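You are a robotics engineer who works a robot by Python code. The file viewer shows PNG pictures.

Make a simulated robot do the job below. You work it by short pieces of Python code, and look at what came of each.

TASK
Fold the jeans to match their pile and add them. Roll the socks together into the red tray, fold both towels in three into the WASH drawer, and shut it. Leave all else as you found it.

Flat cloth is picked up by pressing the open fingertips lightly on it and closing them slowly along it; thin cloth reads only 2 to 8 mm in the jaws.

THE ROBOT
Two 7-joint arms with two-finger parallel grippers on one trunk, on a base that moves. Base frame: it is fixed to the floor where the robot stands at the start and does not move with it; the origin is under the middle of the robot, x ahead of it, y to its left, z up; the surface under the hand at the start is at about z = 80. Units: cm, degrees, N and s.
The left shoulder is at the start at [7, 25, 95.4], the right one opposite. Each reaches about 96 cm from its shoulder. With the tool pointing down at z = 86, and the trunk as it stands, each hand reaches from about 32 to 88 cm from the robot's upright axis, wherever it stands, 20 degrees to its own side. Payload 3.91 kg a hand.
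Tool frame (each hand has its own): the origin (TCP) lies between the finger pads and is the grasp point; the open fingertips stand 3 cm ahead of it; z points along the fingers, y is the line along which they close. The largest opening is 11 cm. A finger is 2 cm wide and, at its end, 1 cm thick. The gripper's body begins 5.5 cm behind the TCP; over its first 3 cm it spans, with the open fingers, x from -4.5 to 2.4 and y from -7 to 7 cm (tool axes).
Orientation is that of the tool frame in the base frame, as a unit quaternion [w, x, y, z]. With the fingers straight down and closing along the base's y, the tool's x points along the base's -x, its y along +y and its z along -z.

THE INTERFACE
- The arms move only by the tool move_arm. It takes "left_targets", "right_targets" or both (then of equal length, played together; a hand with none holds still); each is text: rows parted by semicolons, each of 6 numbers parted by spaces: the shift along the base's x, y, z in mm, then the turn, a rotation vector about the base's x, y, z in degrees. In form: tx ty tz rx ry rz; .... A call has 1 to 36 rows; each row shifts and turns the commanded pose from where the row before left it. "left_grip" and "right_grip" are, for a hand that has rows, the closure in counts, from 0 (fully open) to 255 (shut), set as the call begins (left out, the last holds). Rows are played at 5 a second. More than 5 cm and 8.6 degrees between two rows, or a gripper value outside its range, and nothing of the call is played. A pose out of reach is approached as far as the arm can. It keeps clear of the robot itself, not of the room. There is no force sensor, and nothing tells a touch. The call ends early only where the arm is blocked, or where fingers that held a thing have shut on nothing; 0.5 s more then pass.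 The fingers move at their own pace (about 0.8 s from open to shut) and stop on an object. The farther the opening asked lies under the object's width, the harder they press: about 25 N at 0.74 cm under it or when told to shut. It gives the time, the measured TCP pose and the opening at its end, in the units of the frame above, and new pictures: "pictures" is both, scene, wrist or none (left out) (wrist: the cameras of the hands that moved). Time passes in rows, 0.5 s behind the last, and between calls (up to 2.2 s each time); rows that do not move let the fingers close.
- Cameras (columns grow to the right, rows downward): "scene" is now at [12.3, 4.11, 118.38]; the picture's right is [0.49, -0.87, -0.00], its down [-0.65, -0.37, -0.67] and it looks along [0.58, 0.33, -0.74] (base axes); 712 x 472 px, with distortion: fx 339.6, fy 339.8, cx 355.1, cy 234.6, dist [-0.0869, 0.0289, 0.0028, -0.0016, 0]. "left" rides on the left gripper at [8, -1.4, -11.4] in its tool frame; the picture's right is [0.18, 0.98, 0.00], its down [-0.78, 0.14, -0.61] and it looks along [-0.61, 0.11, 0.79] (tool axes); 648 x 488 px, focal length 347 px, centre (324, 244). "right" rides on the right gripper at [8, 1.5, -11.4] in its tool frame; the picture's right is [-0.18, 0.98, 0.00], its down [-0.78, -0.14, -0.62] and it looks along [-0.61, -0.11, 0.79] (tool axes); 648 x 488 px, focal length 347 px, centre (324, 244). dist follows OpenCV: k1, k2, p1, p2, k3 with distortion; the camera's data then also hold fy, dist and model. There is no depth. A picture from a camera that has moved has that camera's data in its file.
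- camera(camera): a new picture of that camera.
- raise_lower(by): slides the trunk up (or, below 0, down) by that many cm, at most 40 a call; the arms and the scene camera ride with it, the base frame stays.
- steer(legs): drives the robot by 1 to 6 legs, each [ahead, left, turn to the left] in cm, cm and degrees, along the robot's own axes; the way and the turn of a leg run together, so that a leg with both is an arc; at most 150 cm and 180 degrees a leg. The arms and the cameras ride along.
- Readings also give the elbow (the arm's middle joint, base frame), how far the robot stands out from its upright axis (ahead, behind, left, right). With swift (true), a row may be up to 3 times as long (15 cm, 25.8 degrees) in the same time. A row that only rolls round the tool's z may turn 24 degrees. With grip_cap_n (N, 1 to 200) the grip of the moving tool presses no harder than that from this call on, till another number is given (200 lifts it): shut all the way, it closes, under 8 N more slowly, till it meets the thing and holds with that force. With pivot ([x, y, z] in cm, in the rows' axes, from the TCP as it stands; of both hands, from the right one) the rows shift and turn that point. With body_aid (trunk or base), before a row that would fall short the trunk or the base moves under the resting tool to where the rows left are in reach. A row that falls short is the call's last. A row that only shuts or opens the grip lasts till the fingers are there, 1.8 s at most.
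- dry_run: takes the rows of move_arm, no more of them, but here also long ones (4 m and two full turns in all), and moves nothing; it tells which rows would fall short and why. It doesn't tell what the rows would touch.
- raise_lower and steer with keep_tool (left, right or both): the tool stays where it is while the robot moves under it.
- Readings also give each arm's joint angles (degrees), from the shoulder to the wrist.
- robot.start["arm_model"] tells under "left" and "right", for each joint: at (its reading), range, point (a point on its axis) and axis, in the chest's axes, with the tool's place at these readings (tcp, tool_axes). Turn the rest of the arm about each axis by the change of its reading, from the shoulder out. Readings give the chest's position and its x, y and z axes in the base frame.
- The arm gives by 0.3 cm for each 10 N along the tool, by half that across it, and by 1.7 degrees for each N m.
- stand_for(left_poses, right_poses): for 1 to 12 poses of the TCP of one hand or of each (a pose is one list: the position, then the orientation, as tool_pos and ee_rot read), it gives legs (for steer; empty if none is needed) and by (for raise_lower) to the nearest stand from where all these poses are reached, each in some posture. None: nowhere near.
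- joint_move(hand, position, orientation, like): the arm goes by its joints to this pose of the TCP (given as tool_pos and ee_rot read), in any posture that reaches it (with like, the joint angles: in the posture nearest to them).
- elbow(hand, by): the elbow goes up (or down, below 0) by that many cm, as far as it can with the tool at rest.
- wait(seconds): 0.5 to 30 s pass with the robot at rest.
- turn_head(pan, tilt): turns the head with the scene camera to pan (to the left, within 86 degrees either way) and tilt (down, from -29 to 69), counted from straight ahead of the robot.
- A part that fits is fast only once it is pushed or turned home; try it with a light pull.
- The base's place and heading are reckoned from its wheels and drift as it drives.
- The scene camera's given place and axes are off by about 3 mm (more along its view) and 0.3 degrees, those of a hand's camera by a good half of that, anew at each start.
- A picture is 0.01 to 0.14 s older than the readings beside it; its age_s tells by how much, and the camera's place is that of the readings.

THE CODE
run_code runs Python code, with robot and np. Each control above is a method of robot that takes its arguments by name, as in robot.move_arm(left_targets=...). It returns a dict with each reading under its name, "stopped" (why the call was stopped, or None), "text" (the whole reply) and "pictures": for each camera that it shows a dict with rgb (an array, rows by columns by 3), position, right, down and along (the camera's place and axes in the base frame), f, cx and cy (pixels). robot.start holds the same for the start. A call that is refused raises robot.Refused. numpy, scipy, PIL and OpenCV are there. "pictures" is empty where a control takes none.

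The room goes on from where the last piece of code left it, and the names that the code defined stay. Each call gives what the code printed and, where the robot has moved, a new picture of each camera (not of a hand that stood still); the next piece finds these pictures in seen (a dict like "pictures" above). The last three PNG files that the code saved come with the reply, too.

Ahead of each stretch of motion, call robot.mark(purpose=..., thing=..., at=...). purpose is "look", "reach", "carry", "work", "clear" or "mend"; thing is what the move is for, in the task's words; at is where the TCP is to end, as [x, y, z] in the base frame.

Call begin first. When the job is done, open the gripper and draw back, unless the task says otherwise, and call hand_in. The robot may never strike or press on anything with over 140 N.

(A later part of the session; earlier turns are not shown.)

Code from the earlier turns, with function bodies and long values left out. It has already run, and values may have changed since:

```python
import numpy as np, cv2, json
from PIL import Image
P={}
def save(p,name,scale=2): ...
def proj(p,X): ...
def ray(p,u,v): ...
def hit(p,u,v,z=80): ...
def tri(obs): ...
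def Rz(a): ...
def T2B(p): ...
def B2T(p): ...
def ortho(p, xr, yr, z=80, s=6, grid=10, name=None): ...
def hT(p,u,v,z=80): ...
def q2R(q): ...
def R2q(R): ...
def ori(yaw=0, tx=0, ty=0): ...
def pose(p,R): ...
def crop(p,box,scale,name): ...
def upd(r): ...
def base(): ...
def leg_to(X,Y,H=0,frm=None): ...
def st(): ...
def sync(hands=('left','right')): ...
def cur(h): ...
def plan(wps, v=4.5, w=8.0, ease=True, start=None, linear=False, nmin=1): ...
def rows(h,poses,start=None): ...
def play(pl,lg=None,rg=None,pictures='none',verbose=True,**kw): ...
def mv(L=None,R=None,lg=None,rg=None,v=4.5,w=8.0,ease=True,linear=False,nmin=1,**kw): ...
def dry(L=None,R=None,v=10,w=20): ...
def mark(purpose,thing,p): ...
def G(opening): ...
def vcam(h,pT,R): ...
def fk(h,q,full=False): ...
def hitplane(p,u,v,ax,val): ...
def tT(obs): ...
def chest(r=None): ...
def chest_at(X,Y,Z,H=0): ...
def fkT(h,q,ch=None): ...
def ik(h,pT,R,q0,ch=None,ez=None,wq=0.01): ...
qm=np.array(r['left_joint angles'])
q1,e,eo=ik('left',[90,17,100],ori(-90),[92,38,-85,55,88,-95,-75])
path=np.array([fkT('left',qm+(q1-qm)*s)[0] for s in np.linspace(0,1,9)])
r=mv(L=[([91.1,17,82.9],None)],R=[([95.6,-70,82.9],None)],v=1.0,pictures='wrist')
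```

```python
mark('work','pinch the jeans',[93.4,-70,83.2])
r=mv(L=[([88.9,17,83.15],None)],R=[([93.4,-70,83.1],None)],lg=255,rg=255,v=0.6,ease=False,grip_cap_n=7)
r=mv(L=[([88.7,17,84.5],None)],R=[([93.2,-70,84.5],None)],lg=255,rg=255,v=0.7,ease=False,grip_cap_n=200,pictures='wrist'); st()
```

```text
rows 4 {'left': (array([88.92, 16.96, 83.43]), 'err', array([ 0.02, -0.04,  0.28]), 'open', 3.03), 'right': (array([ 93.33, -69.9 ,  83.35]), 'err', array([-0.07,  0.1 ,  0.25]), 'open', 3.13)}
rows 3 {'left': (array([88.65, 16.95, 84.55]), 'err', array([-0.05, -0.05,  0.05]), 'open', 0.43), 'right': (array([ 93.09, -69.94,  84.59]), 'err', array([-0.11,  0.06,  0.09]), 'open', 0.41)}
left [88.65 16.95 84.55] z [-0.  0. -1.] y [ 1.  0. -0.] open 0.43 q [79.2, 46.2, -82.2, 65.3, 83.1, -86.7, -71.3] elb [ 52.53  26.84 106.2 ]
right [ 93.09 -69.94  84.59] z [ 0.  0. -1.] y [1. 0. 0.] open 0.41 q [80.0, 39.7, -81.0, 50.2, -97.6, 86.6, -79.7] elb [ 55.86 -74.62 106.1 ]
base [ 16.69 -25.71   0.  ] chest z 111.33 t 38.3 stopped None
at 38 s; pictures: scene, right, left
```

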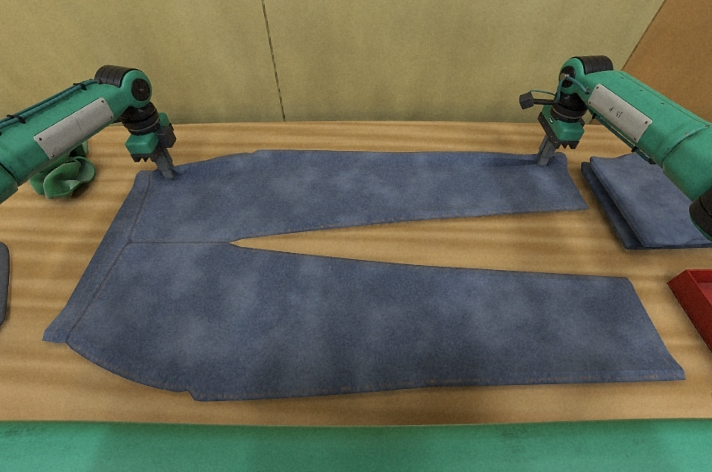

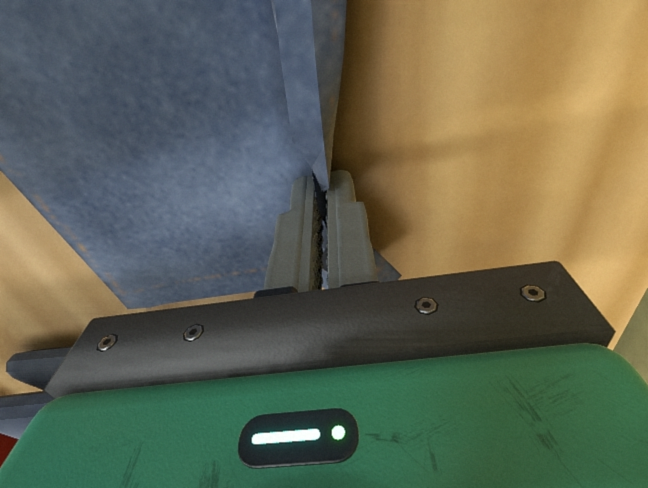

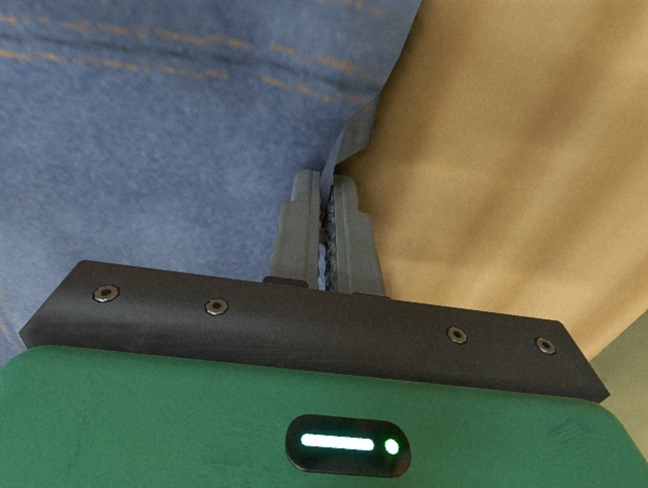

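```python
def tipw(p,R):  # TCP in table axes for fingertips at p
    return np.array(p,float)-3*B2T(R.apply([0,0,1]))
def arcw(th,Rr,Y,tilt,Xc=69.7,yaw=-90):
    R=ori(yaw,0,tilt); return (tipw([Xc+Rr*np.cos(np.radians(th)),Y,80.4+Rr*np.sin(np.radians(th))],R),R)
mark('work','fold the jeans leg on leg',[70,-70,107])
r=mv(L=[arcw(t,19.2,17.2,k) for t,k in((25,0),(45,0),(65,0),(88,-3))],R=[arcw(t,23.7,-70.2,k) for t,k in((25,0),(45,0),(65,0),(88,-3))],v=3,pictures='both'); st()
```

```text
rows 13 {'left': (array([ 70.23,  17.08, 102.57]), 'err', array([ 0.02, -0.12, -0.01]), 'open', 0.42), 'right': (array([ 70.3 , -70.09, 107.22]), 'err', array([-0.07,  0.11,  0.14]), 'open', 0.4)}
left [ 70.23  17.08 102.57] z [ 0.05 -0.   -1.  ] y [ 1.   -0.    0.05] open 0.42 q [89.9, 70.8, -74.2, 106.4, 92.8, -102.5, -54.6] elb [ 38.83  36.44 111.99]
right [ 70.3  -70.09 107.22] z [ 0.05  0.   -1.  ] y [1.   0.   0.05] open 0.4 q [93.2, 70.6, -71.3, 103.1, -85.5, 108.3, -56.7] elb [ 39.27 -87.75 113.  ]
base [ 16.7  -25.71   0.  ] chest z 111.46 t 41.5 stopped None
at 42 s; pictures: scene, right, left
```

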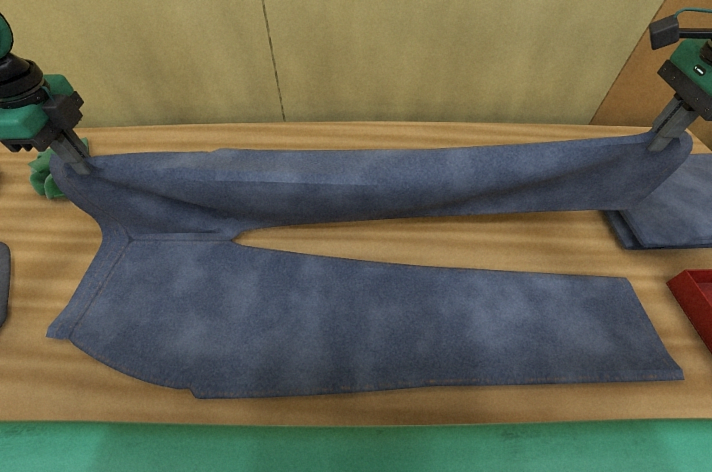

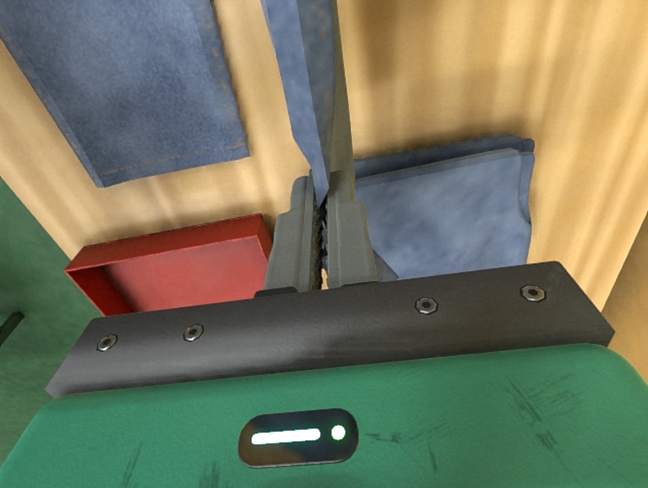

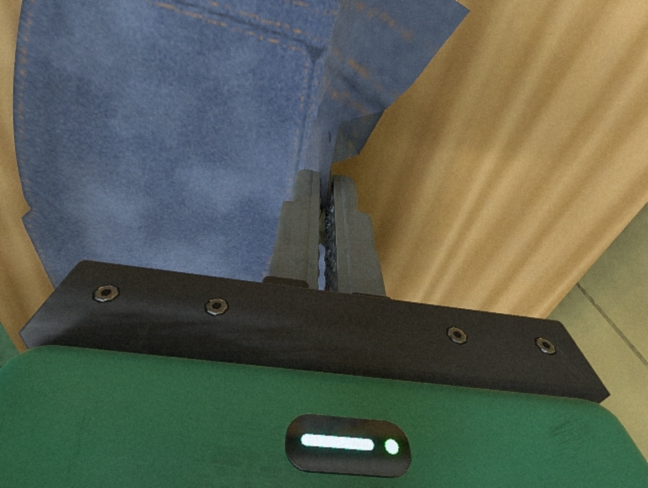

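```python
mark('work','fold the jeans leg on leg',[45,-70,86])
r=upd(robot.steer(legs=[[-9,0,0]],keep_tool='both')); sync(); st()
Lw=[arcw(t,19.0,17.2,k) for t,k in((110,-12),(130,-22),(150,-32),(165,-38))]
Rw=[arcw(t,23.7,-70.2,k) for t,k in((110,-12),(130,-22),(150,-32),(167,-38))]
d=dry(L=Lw,R=Rw,v=5,w=8)
if 'every row' in d['text']:
    r=mv(L=Lw,R=Rw,v=3,pictures='both'); st()
    ortho(r['pictures']['scene'],(30,100),(-100,45),s=10,name='a.png');
```

```text
left [ 70.14  17.26 102.55] z [ 0.05 -0.   -1.  ] y [1.   0.   0.05] open 0.42 q [92.3, 59.9, -77.3, 89.2, 89.5, -101.9, -61.1] elb [ 36.46  33.   112.41]
right [ 70.49 -69.95 107.16] z [ 0.05  0.   -1.  ] y [1.   0.01 0.05] open 0.4 q [95.8, 59.7, -75.4, 85.9, -89.8, 106.9, -63.6] elb [ 37.14 -84.12 113.88]
base [  8.12 -25.66   0.2 ] chest z 111.11 t 44.4 stopped None
dry n= 7 right hand would fall short: row 7 (row 7: joint 4 at its end (1 is at the shoulder); short by 1.3 cm and 1.0 degrees; the last pose is in reach with the trunk moved by 5.0 cm; with body_aid the robot looks for a place from which the rows are in reach)
at 45 s; pictures: scene
```

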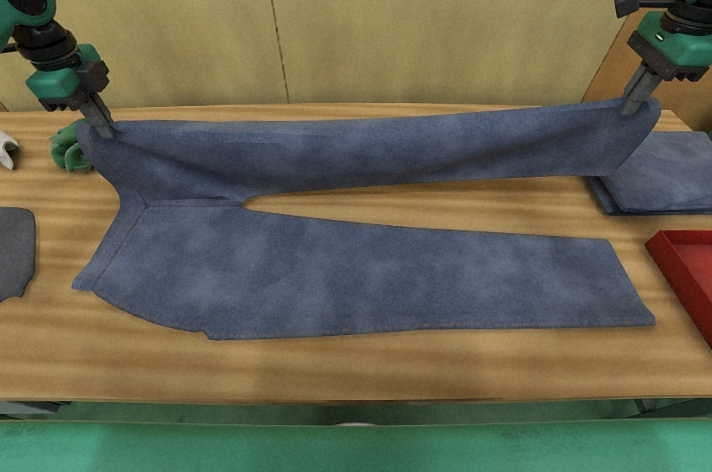

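```python
def tw(p,R): return (tipw(p,R),R)
Lw=[arcw(t,19.0,17.2,k) for t,k in((112,-12),(132,-22),(146,-28),(159,-33),(169,-36))]
Rw=[tw([x,-70.2,z],ori(-90,0,k)) for x,z,k in((63,99,-12),(58.5,94.3,-22),(52.5,91,-27),(48.3,86.5,-29),(46.6,83.6,-29))]
d=dry(L=Lw,R=Rw,v=5,w=8)
if 'every row' in d['text']:
    r=mv(L=Lw,R=Rw,v=3,pictures='both'); st()
    ortho(r['pictures']['scene'],(30,100),(-100,45),s=10,name='a.png');
```

```text
dry n= 7 every row is in reach
rows 13 {'left': (array([49.19, 17.16, 86.57]), 'err', array([-0.09, -0.04,  0.12]), 'open', 0.43), 'right': (array([ 45.04, -70.08,  86.31]), 'err', array([-0.11,  0.12,  0.09]), 'open', 0.4)}
left [49.19 17.16 86.57] z [ 0.59  0.   -0.81] y [ 0.81 -0.    0.59] open 0.43 q [72.2, 100.1, -93.3, 139.6, 45.4, -49.7, -34.2] elb [  9.84  38.97 112.49]
right [ 45.04 -70.08  86.31] z [ 0.48  0.   -0.88] y [0.88 0.   0.48] open 0.4 q [73.1, 106.9, -93.8, 141.3, -124.1, 51.8, -43.8] elb [  6.05 -89.64 113.79]
base [  8.12 -25.66   0.2 ] chest z 111.05 t 48.9 stopped None
at 49 s; pictures: scene, right, left, a.png
```

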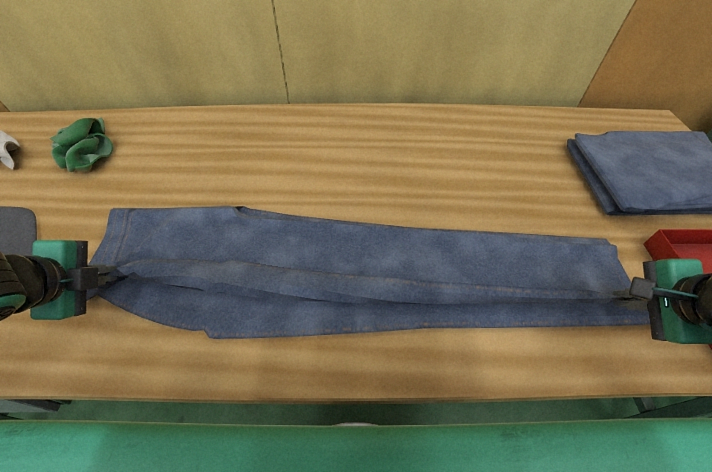

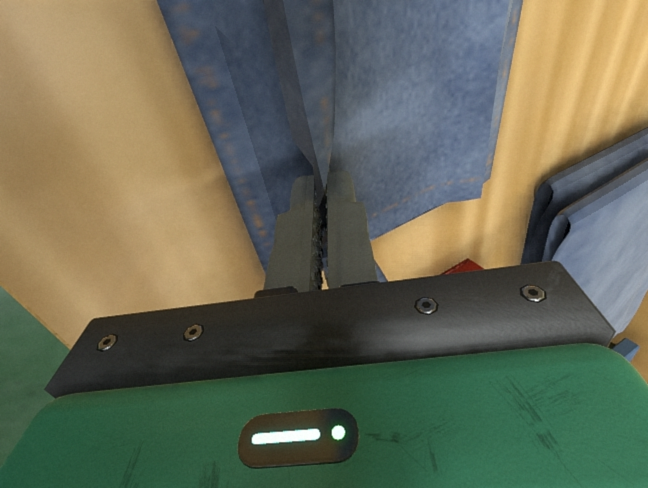

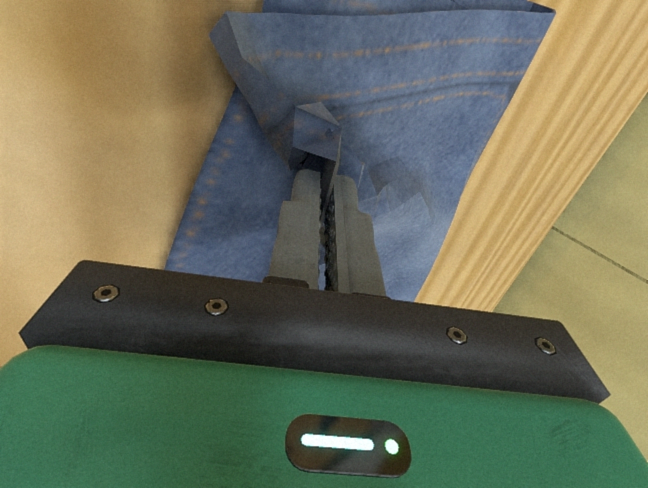

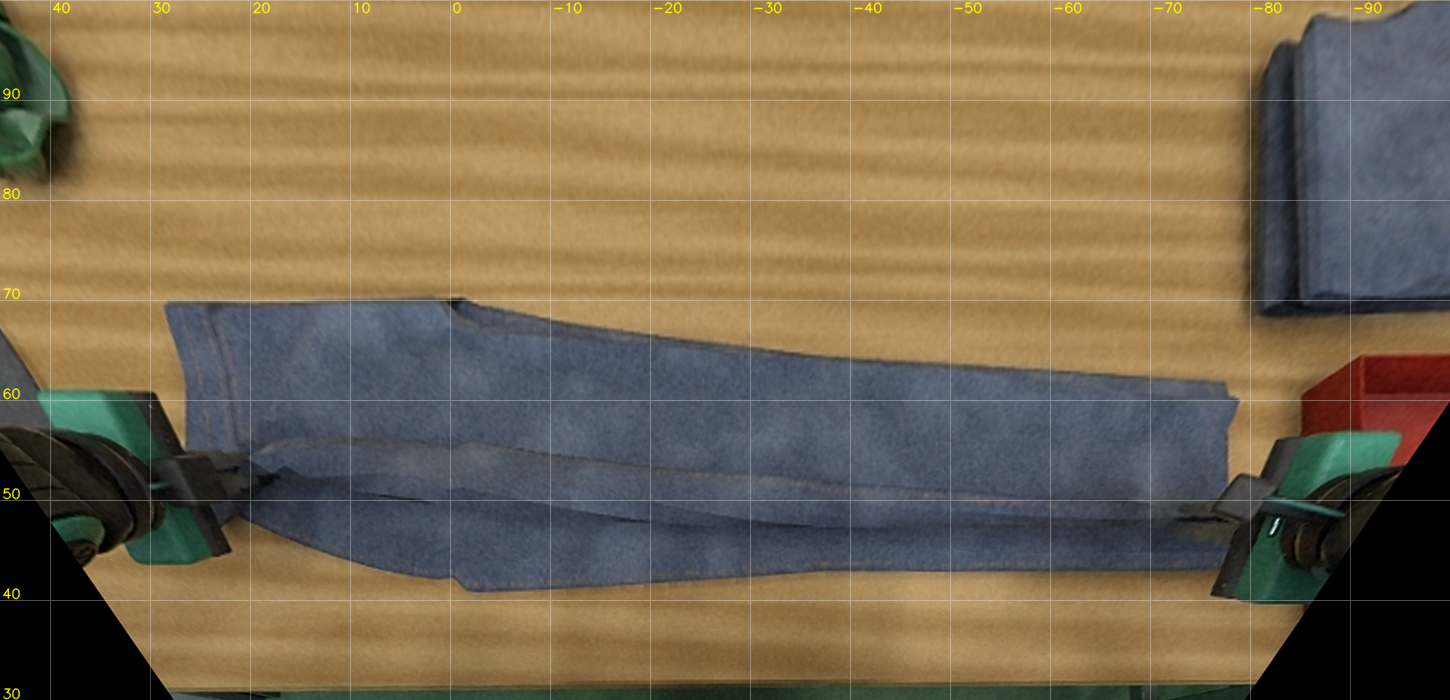

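```python
mark('clear','jeans',[43,-72,96])
r=mv(L=[tw([50.5,17.2,83.5],ori(-90,0,-38))],R=[tw([46.8,-70.2,83.3],ori(-90,0,-29))],lg=G(4),rg=G(4),nmin=2)
r=mv(L=[([45.5,18,89.5],ori(-90,0,-30)),([48,22,97],ori(-90,0,-10))],R=[([43,-71,90],ori(-90,0,-20)),([48,-78,97],ori(-90,0,-5))],pictures='both'); st()
ortho(r['pictures']['scene'],(30,100),(-100,45),s=10,name='a.png');
```

```text
rows 2 {'left': (array([48.62, 17.2 , 85.93]), 'err', array([-0.04, -0.  ,  0.07]), 'open', 4.03), 'right': (array([ 45.3 , -70.21,  85.96]), 'err', array([-0.05, -0.01,  0.04]), 'open', 4.0)}
rows 5 {'left': (array([47.94, 22.02, 96.99]), 'err', array([-0.06,  0.02, -0.01]), 'open', 4.03), 'right': (array([ 47.99, -78.  ,  96.98]), 'err', array([-0.01,  0.  , -0.02]), 'open', 4.0)}
left [47.94 22.02 96.99] z [ 0.18 -0.   -0.98] y [ 0.98 -0.    0.18] open 4.03 q [78.6, 97.2, -71.4, 127.7, 90.6, -86.0, -59.4] elb [ 11.72  39.24 112.5 ]
right [ 47.99 -78.    96.98] z [ 0.09  0.   -1.  ] y [1.   0.   0.09] open 4.0 q [78.1, 98.9, -71.5, 120.9, -86.8, 89.9, -67.3] elb [ 11.36 -90.51 112.71]
base [  8.12 -25.66   0.2 ] chest z 111.17 t 52.0 stopped None
at 52 s; pictures: scene, right, left, a.png
```

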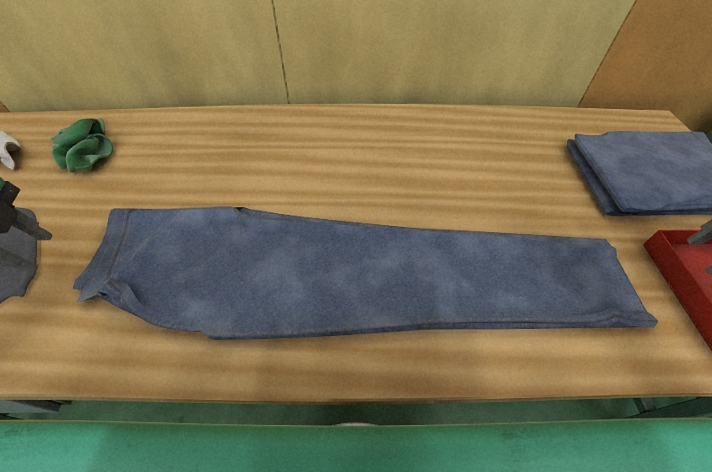

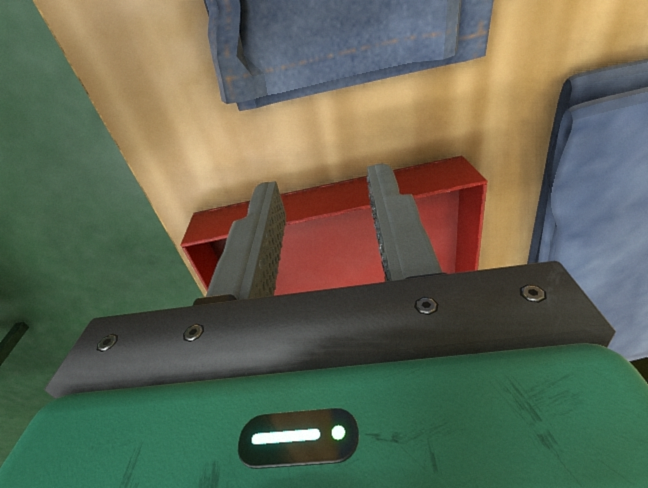

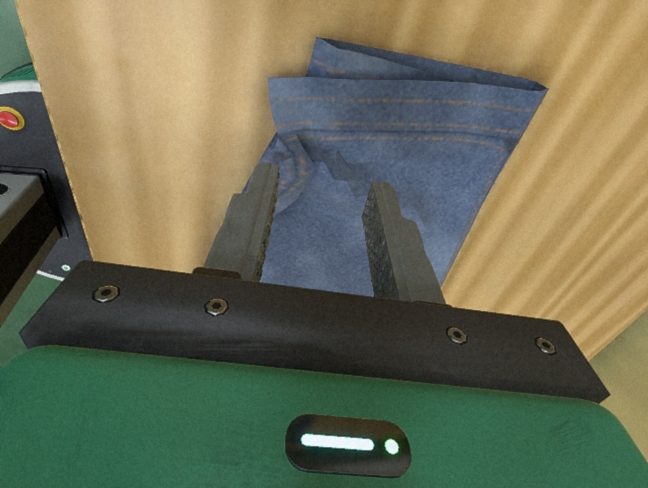

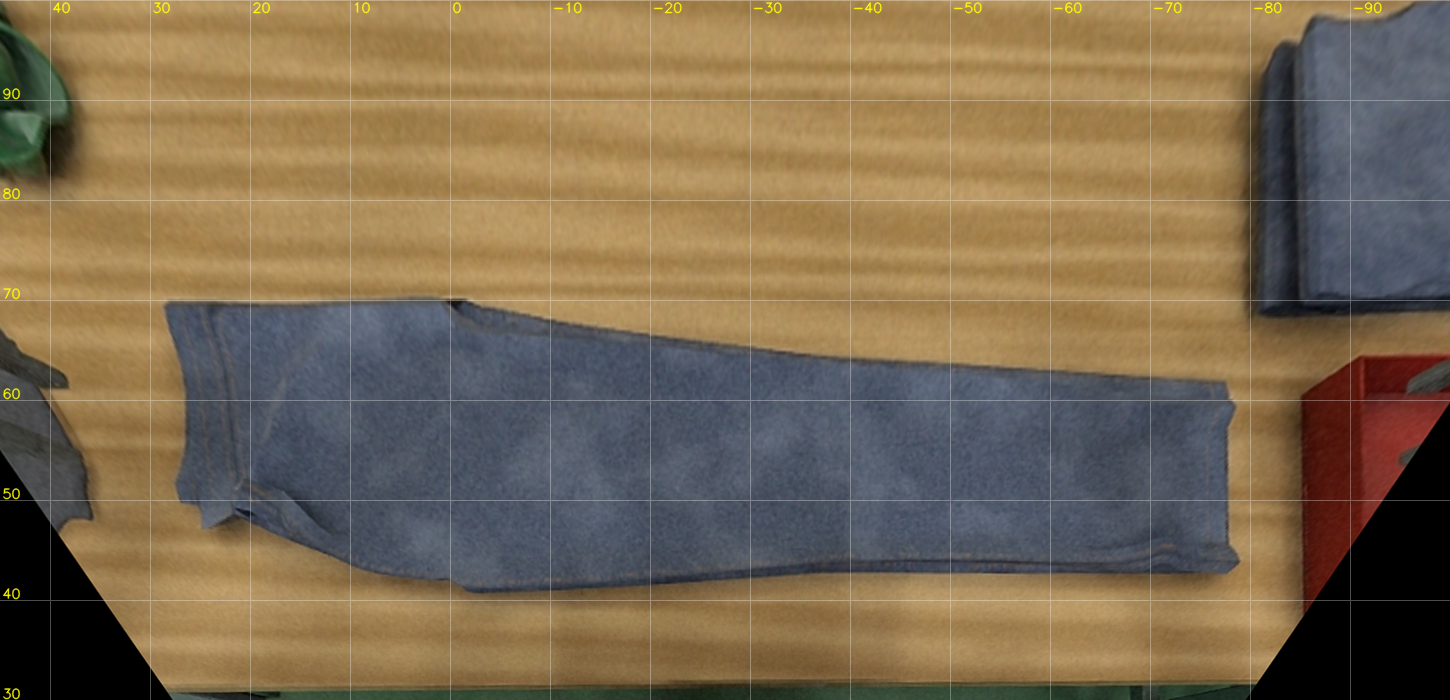

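```python
P['l6']=seen['left'];P['r6']=seen['right']
a=ortho(P['l6'],(40,75),(5,35),z=80.8,s=20,grid=5); b=ortho(P['r6'],(35,70),(-85,-65),z=80.8,s=20,grid=5)
Image.fromarray(np.hstack([a,b])).save('a.png')
Xh=52.3
hemW=[tw([Xh,y,80.5+z],ori(0,k,0)) for y,z,k in((-72.5,0,6),(-66,10,10),(-55,20,5),(-44,23,0),(-32,19,-10),(-22,10,-20),(-16.6,3,-25))]
dry(R=hemW,v=5,w=8)
waW=[tw([60,y,80.5+z],ori(0,k,0)) for y,z,k in((22,0,-6),(15,10,-10),(3,22,-5),(-9,25,0),(-22,21,10),(-33,11,20),(-39,4,25))]
dry(L=waW,v=5,w=8);
```

```text
dry n= 27 every row is in reach
dry n= 28 every row is in reach
at 52 s; pictures: scene, a.png
```

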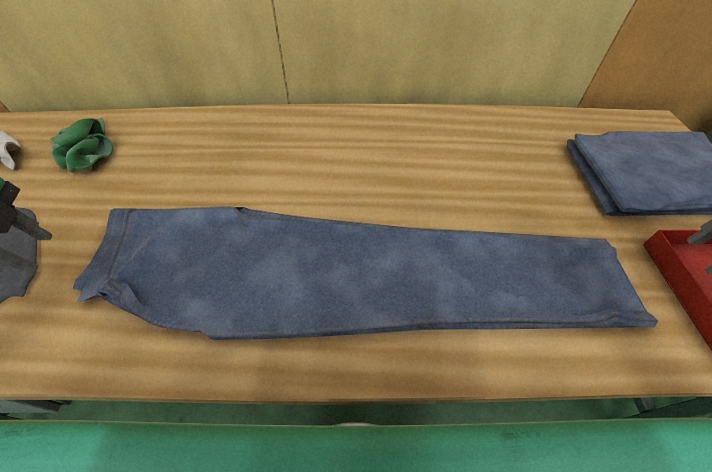

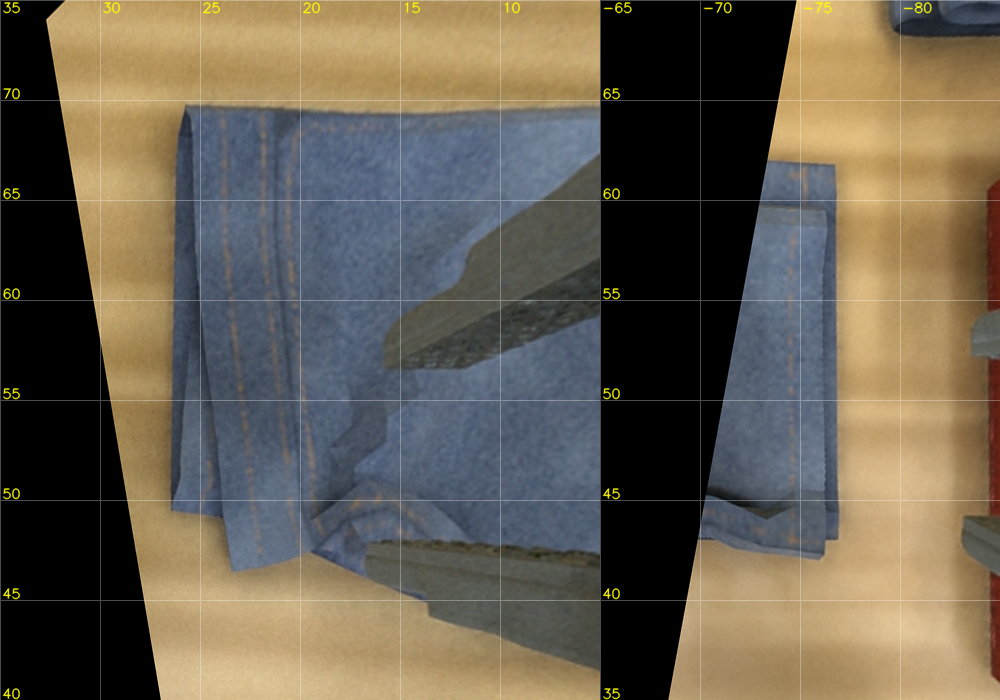

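```python
Xh=51.8; Xw=59
mark('reach','jeans, hems and waist',[Xh,-74.5,83.3])
RL=ori(0,-5,0);RR=ori(0,5,0)
r=mv(L=[tw([Xw,23.4,88],ori(-15,-5,0)),tw([Xw,23.4,82.5],RL)],R=[tw([Xh,-74.3,88],ori(-15,5,0)),tw([Xh,-74.3,82.5],RR)],lg=G(7),rg=G(6.5))
r=mv(L=[tw([Xw,23.4,80.3],RL)],R=[tw([Xh,-74.3,80.3],RR)],v=1.0,pictures='wrist'); st()
```

```text
rows 13 {'left': (array([59.  , 23.72, 85.41]), 'err', array([ 0.  ,  0.06, -0.08]), 'open', 7.03), 'right': (array([ 51.79, -74.51,  85.42]), 'err', array([-0.01,  0.05, -0.07]), 'open', 6.5)}
rows 4 {'left': (array([58.98, 23.73, 83.54]), 'err', array([-0.02,  0.07,  0.25]), 'open', 7.02), 'right': (array([ 51.72, -74.57,  83.43]), 'err', array([-0.08, -0.  ,  0.14]), 'open', 6.5)}
left [58.98 23.73 83.54] z [ 0.   -0.09 -1.  ] y [ 0.    1.   -0.09] open 7.02 q [68.6, 78.0, -78.0, 101.7, 88.5, -80.0, 22.5] elb [ 24.32  38.08 107.8 ]
right [ 51.72 -74.57  83.43] z [ 0.    0.09 -1.  ] y [0.   1.   0.09] open 6.5 q [64.3, 88.5, -77.5, 114.2, -91.5, 75.9, -154.3] elb [ 18.29 -90.6  110.19]
base [  8.12 -25.67   0.2 ] chest z 111.1 t 56.6 stopped None
at 57 s; pictures: scene, right, left
```

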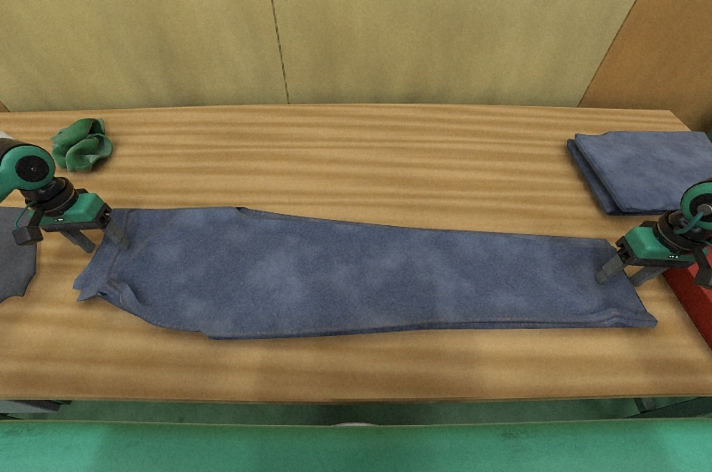

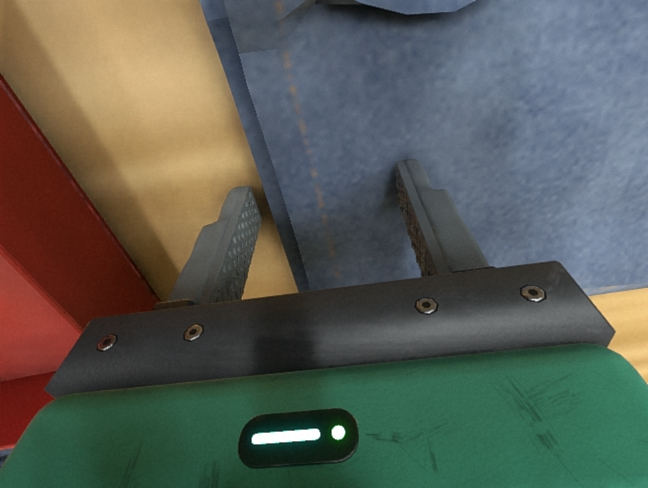

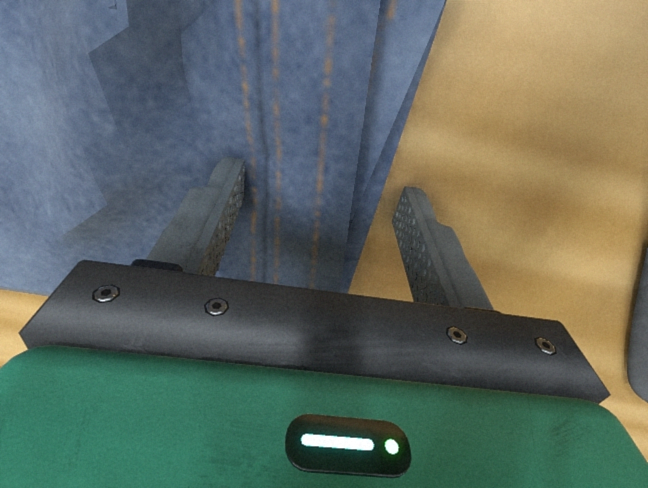

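```python
mark('work','pinch the hems and the waist',[Xh,-71.6,83.1])
r=mv(L=[tw([Xw,20.6,80.05],RL)],R=[tw([Xh,-71.6,80.0],RR)],lg=255,rg=255,nmin=16,ease=False,grip_cap_n=7)
r=mv(L=[(None,None)],R=[(None,None)],lg=255,rg=255,grip_cap_n=200,pictures='wrist'); st()
```

```text
rows 16 {'left': (array([59.09, 21.06, 83.58]), 'err', array([0.09, 0.19, 0.54]), 'open', 2.82), 'right': (array([ 51.67, -71.99,  83.43]), 'err', array([-0.13, -0.13,  0.44]), 'open', 2.96)}
rows 1 {'left': (array([59.11, 20.85, 83.65]), 'err', array([ 0.11, -0.01,  0.61]), 'open', 0.99), 'right': (array([ 51.74, -72.02,  83.59]), 'err', array([-0.06, -0.16,  0.6 ]), 'open', 1.12)}
left [59.11 20.85 83.65] z [ 0.  -0.1 -1. ] y [ 0.01  1.   -0.1 ] open 0.99 q [68.3, 76.1, -77.3, 103.8, 88.0, -80.5, 26.2] elb [ 25.49  37.68 107.29]
right [ 51.74 -72.02  83.59] z [ 0.    0.09 -1.  ] y [0.   1.   0.09] open 1.12 q [64.0, 86.7, -76.8, 116.7, -92.8, 76.7, -150.0] elb [ 19.39 -90.48 109.7 ]
base [  8.12 -25.67   0.2 ] chest z 111.11 t 61.5 stopped None
at 61 s; pictures: scene, right, left
```

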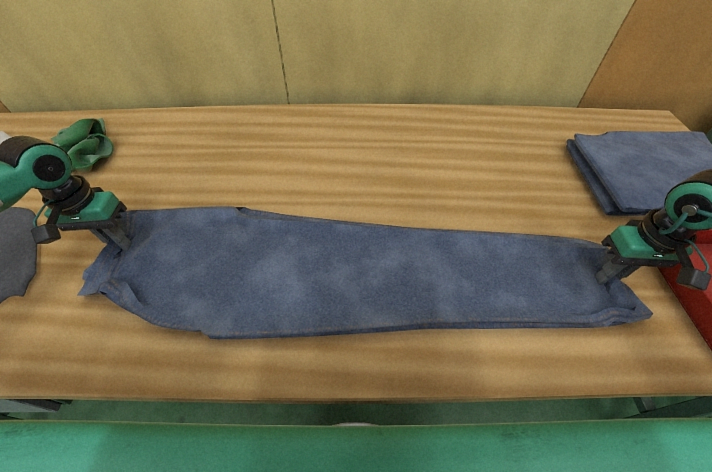

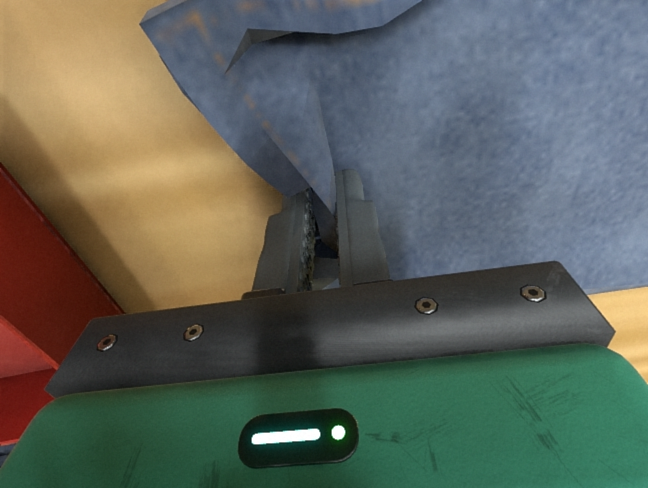

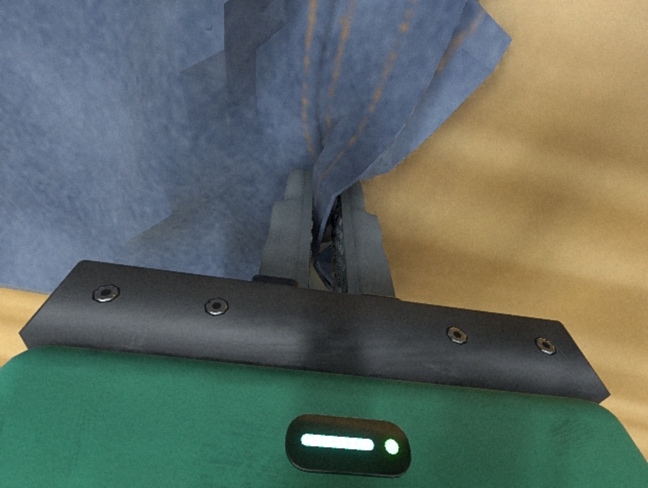

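```python
mark('work','fold the hem third of the jeans',[Xh,-17,86.5])
hemW=[tw([Xh,y,80.5+z],ori(0,k,0)) for y,z,k in((-70,4,8),(-65,11,10),(-55,19.5,5),(-44,22,-3),(-33,18.5,-13),(-23.5,10.5,-23),(-18.2,4,-28))]
Lw=[tw([Xw,20.6,80.6],RL)]*len(hemW)
r=mv(L=Lw,R=hemW,v=4,pictures='both'); st()
ortho(r['pictures']['scene'],(30,100),(-70,45),z=81,s=10,name='a.png');
```

```text
rows 20 {'left': (array([59.07, 20.93, 83.75]), 'err', array([0.07, 0.06, 0.16]), 'open', 0.91), 'right': (array([ 51.74, -16.81,  87.16]), 'err', array([-0.06, -0.01,  0.01]), 'open', 0.83)}
left [59.07 20.93 83.75] z [-0.   -0.09 -1.  ] y [-0.    1.   -0.09] open 0.91 q [68.5, 76.4, -77.2, 104.6, 87.7, -81.0, 27.2] elb [ 25.37  37.77 107.4 ]
right [ 51.74 -16.81  87.16] z [ 0.   -0.47 -0.88] y [ 0.    0.88 -0.47] open 0.83 q [99.2, -8.3, -109.0, 92.1, -77.8, 97.2, -82.6] elb [ 54.08 -42.75 116.78]
base [  8.12 -25.67   0.2 ] chest z 111.09 t 66.1 stopped None
at 66 s; pictures: scene, right, a.png
```

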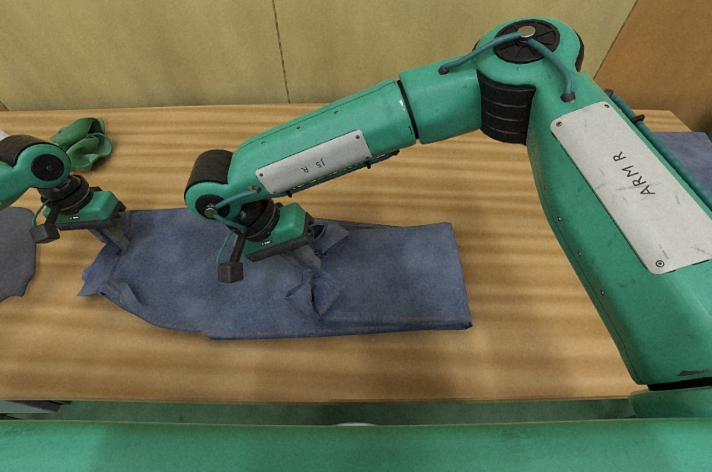

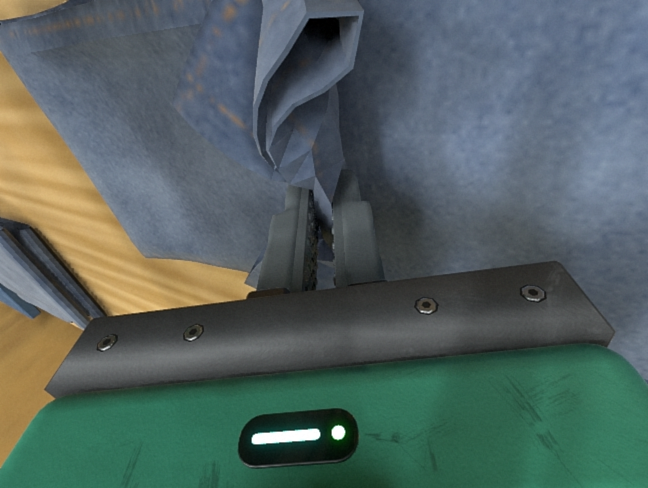

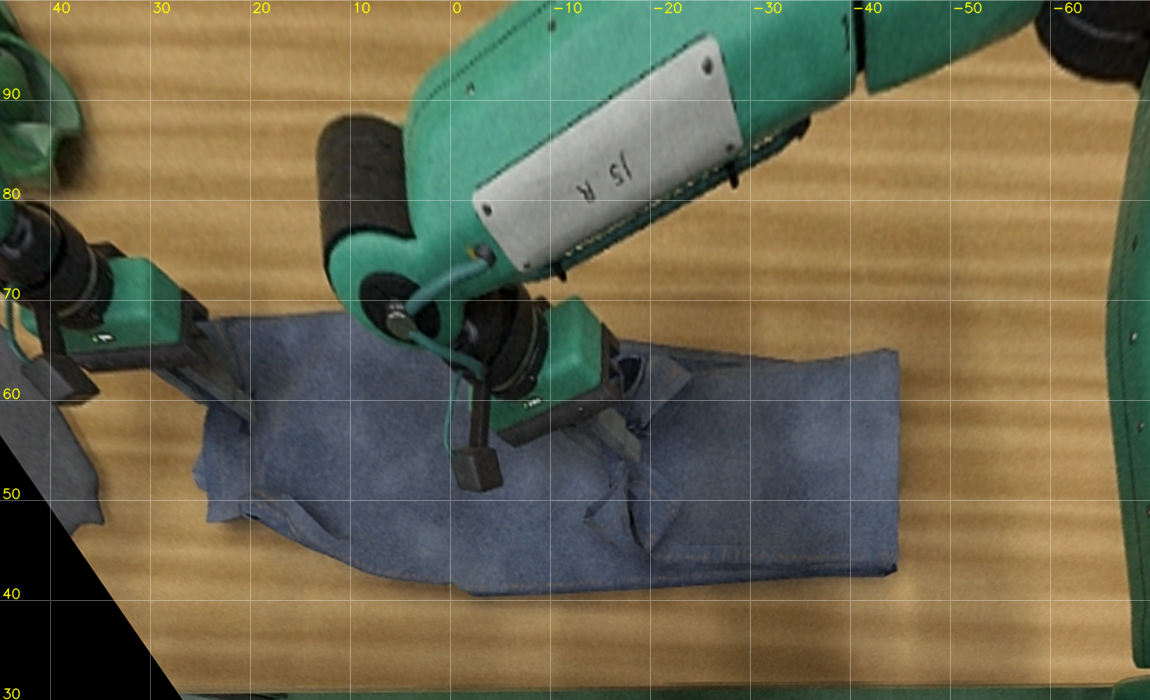

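```python
mark('clear','jeans, hems',[50,-60,100])
r=mv(R=[tw([Xh,-17.5,84.3],ori(0,-30,0))],rg=G(4),nmin=2)
r=mv(R=[tw([Xh,-11,84.5],ori(0,-28,0)),tw([Xh,-9,89],ori(0,-20,0)),tw([Xh,-22,96],ori(0,-5,0)),tw([50,-58,96],ori(0,5,0))],pictures='both'); st()
ortho(r['pictures']['scene'],(30,100),(-70,45),z=81,s=10,name='a.png');
```

```text
rows 2 {'right': (array([ 51.78, -15.98,  86.86]), 'err', array([-0.02,  0.02, -0.04]), 'open', 4.03)}
rows 16 {'right': (array([ 49.95, -58.27,  99.02]), 'err', array([-0.05, -0.01,  0.03]), 'open', 4.03)}
left [59.08 20.91 83.75] z [-0.   -0.09 -1.  ] y [-0.    1.   -0.09] open 0.91 q [68.4, 76.4, -77.2, 104.3, 87.6, -80.9, 27.0] elb [ 25.37  37.77 107.4 ]
right [ 49.95 -58.27  99.02] z [-0.    0.08 -1.  ] y [-0.    1.    0.08] open 4.03 q [102.1, 75.5, -90.8, 129.8, -78.0, 92.4, -124.8] elb [ 27.05 -88.88 113.61]
base [  8.12 -25.66   0.2 ] chest z 111.12 t 72.0 stopped None
at 72 s; pictures: scene, right, a.png
```

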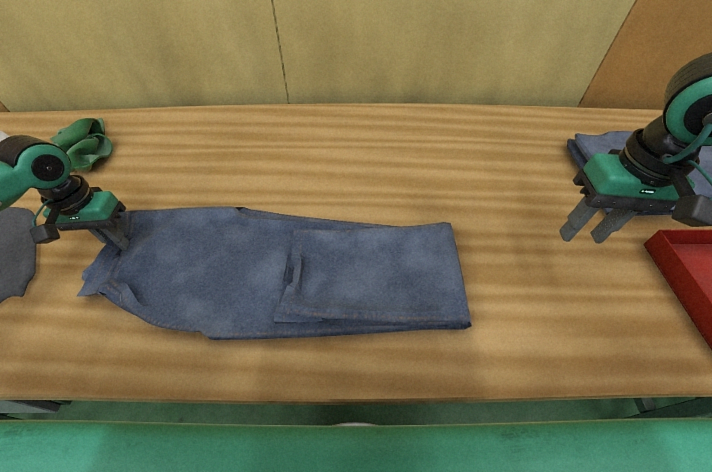

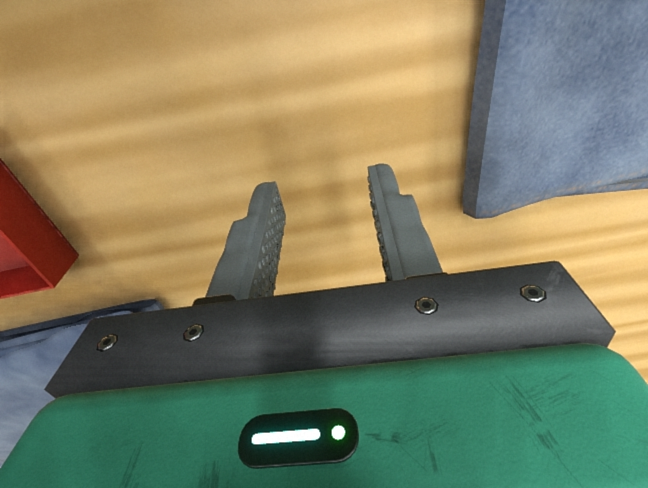

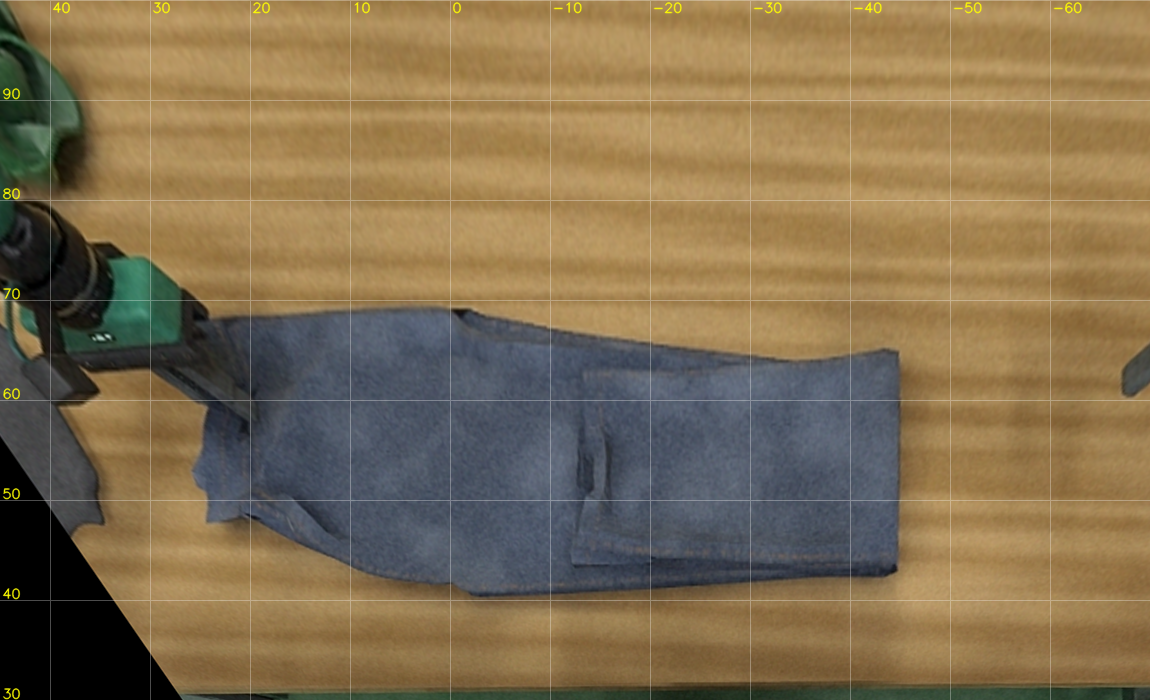

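```python
mark('work','fold the waist third of the jeans',[Xw,-39,88])
waW=[tw([Xw,y,80.5+z],ori(0,k,0)) for y,z,k in((19,4,-8),(14,11.5,-10),(3,21.5,-5),(-9,24.5,3),(-21.5,21,13),(-32,12.5,23),(-38,5.2,28))]
d=dry(L=waW,v=5,w=8)
if 'every row' in d['text']:
    r=mv(L=waW,v=4,pictures='both'); st()
    ortho(r['pictures']['scene'],(30,100),(-70,45),z=81,s=10,name='a.png');
```

```text
dry n= 16 every row is in reach
rows 21 {'left': (array([ 58.91, -39.47,  88.33]), 'err', array([-0.09, -0.06, -0.02]), 'open', 0.83)}
left [ 58.91 -39.47  88.33] z [ 0.    0.47 -0.88] y [-0.    0.88  0.47] open 0.83 q [97.5, -15.4, -108.1, 71.9, 100.5, -101.1, 84.1] elb [ 52.79 -12.94 115.48]
right [ 49.98 -58.34  98.95] z [-0.    0.08 -1.  ] y [-0.    1.    0.08] open 4.03 q [104.1, 75.4, -92.9, 130.1, -77.8, 91.9, -124.5] elb [ 27.05 -88.86 114.  ]
base [  8.12 -25.67   0.2 ] chest z 111.09 t 77.3 stopped None
at 77 s; pictures: scene, left, a.png
```

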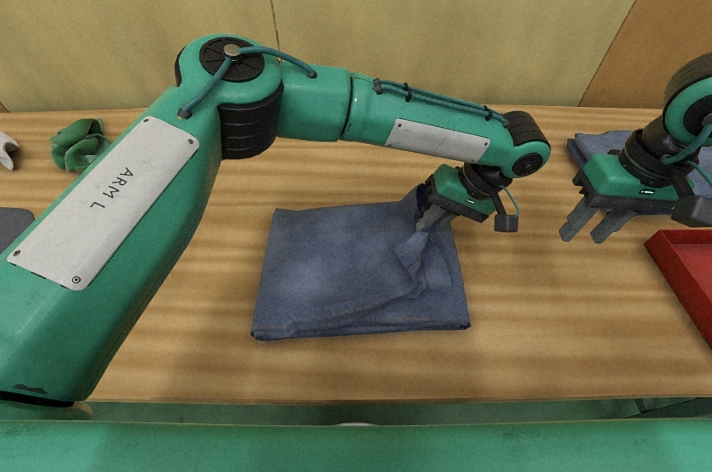

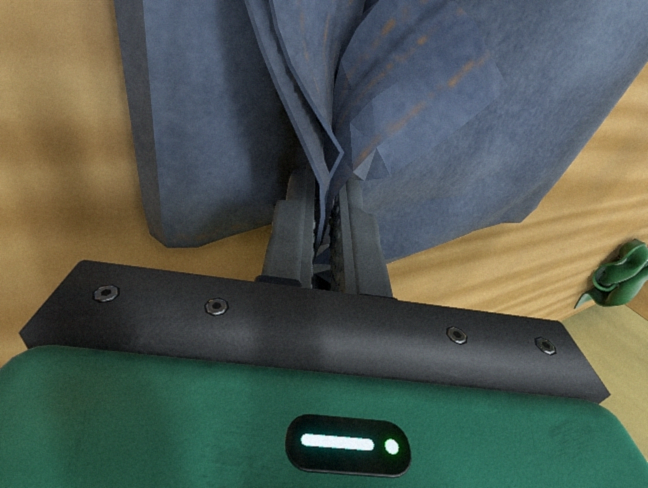

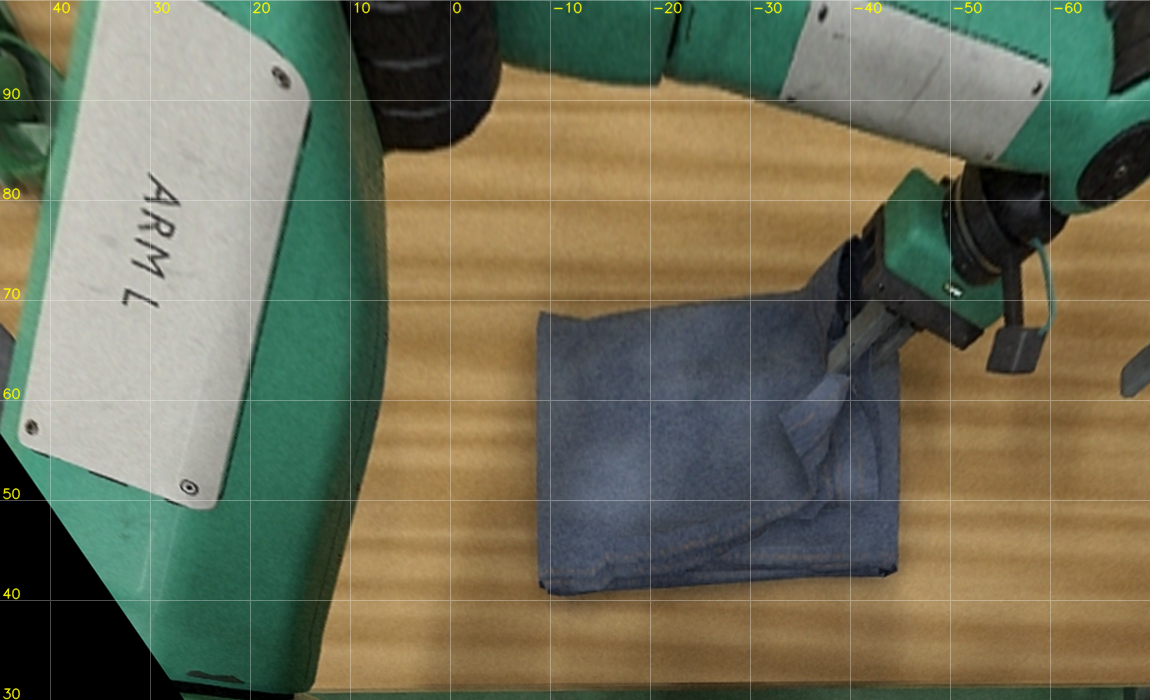

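```python
mark('clear','jeans, waist',[54,2,98])
r=mv(L=[tw([Xw,-39,85.3],ori(0,30,0))],R=[([48,-68,99],None)],lg=G(4),nmin=3)
r=mv(L=[tw([Xw,-45,85.3],ori(0,26,0)),tw([Xw,-46,90],ori(0,18,0)),tw([Xw,-32,96],ori(0,5,0)),tw([53,2,95],ori(0,-10,0))],pictures='both'); st()
P['s7']=r['pictures']['scene']
ortho(r['pictures']['scene'],(30,85),(-60,10),z=82,s=16,grid=5,name='a.png');
```

```text
rows 4 {'left': (array([ 59.01, -40.55,  87.82]), 'err', array([ 0.01, -0.05, -0.08]), 'open', 4.04), 'right': (array([ 48., -68.,  99.]), 'err', array([-0.,  0.,  0.]), 'open', 4.03)}
rows 16 {'left': (array([52.97,  2.55, 97.96]), 'err', array([-0.03,  0.03,  0.01]), 'open', 4.03)}
left [52.97  2.55 97.96] z [-0.   -0.17 -0.99] y [ 0.    0.99 -0.17] open 4.03 q [87.3, 67.9, -77.0, 125.8, 100.4, -90.7, 58.2] elb [ 31.54  35.7  110.78]
right [ 48.02 -67.95  99.01] z [-0.    0.09 -1.  ] y [-0.    1.    0.09] open 4.03 q [102.6, 89.2, -90.5, 126.7, -78.7, 96.4, -141.1] elb [ 17.98 -90.7  111.69]
base [  8.12 -25.67   0.2 ] chest z 111.1 t 83.1 stopped None
at 83 s; pictures: scene, right, left, a.png
```

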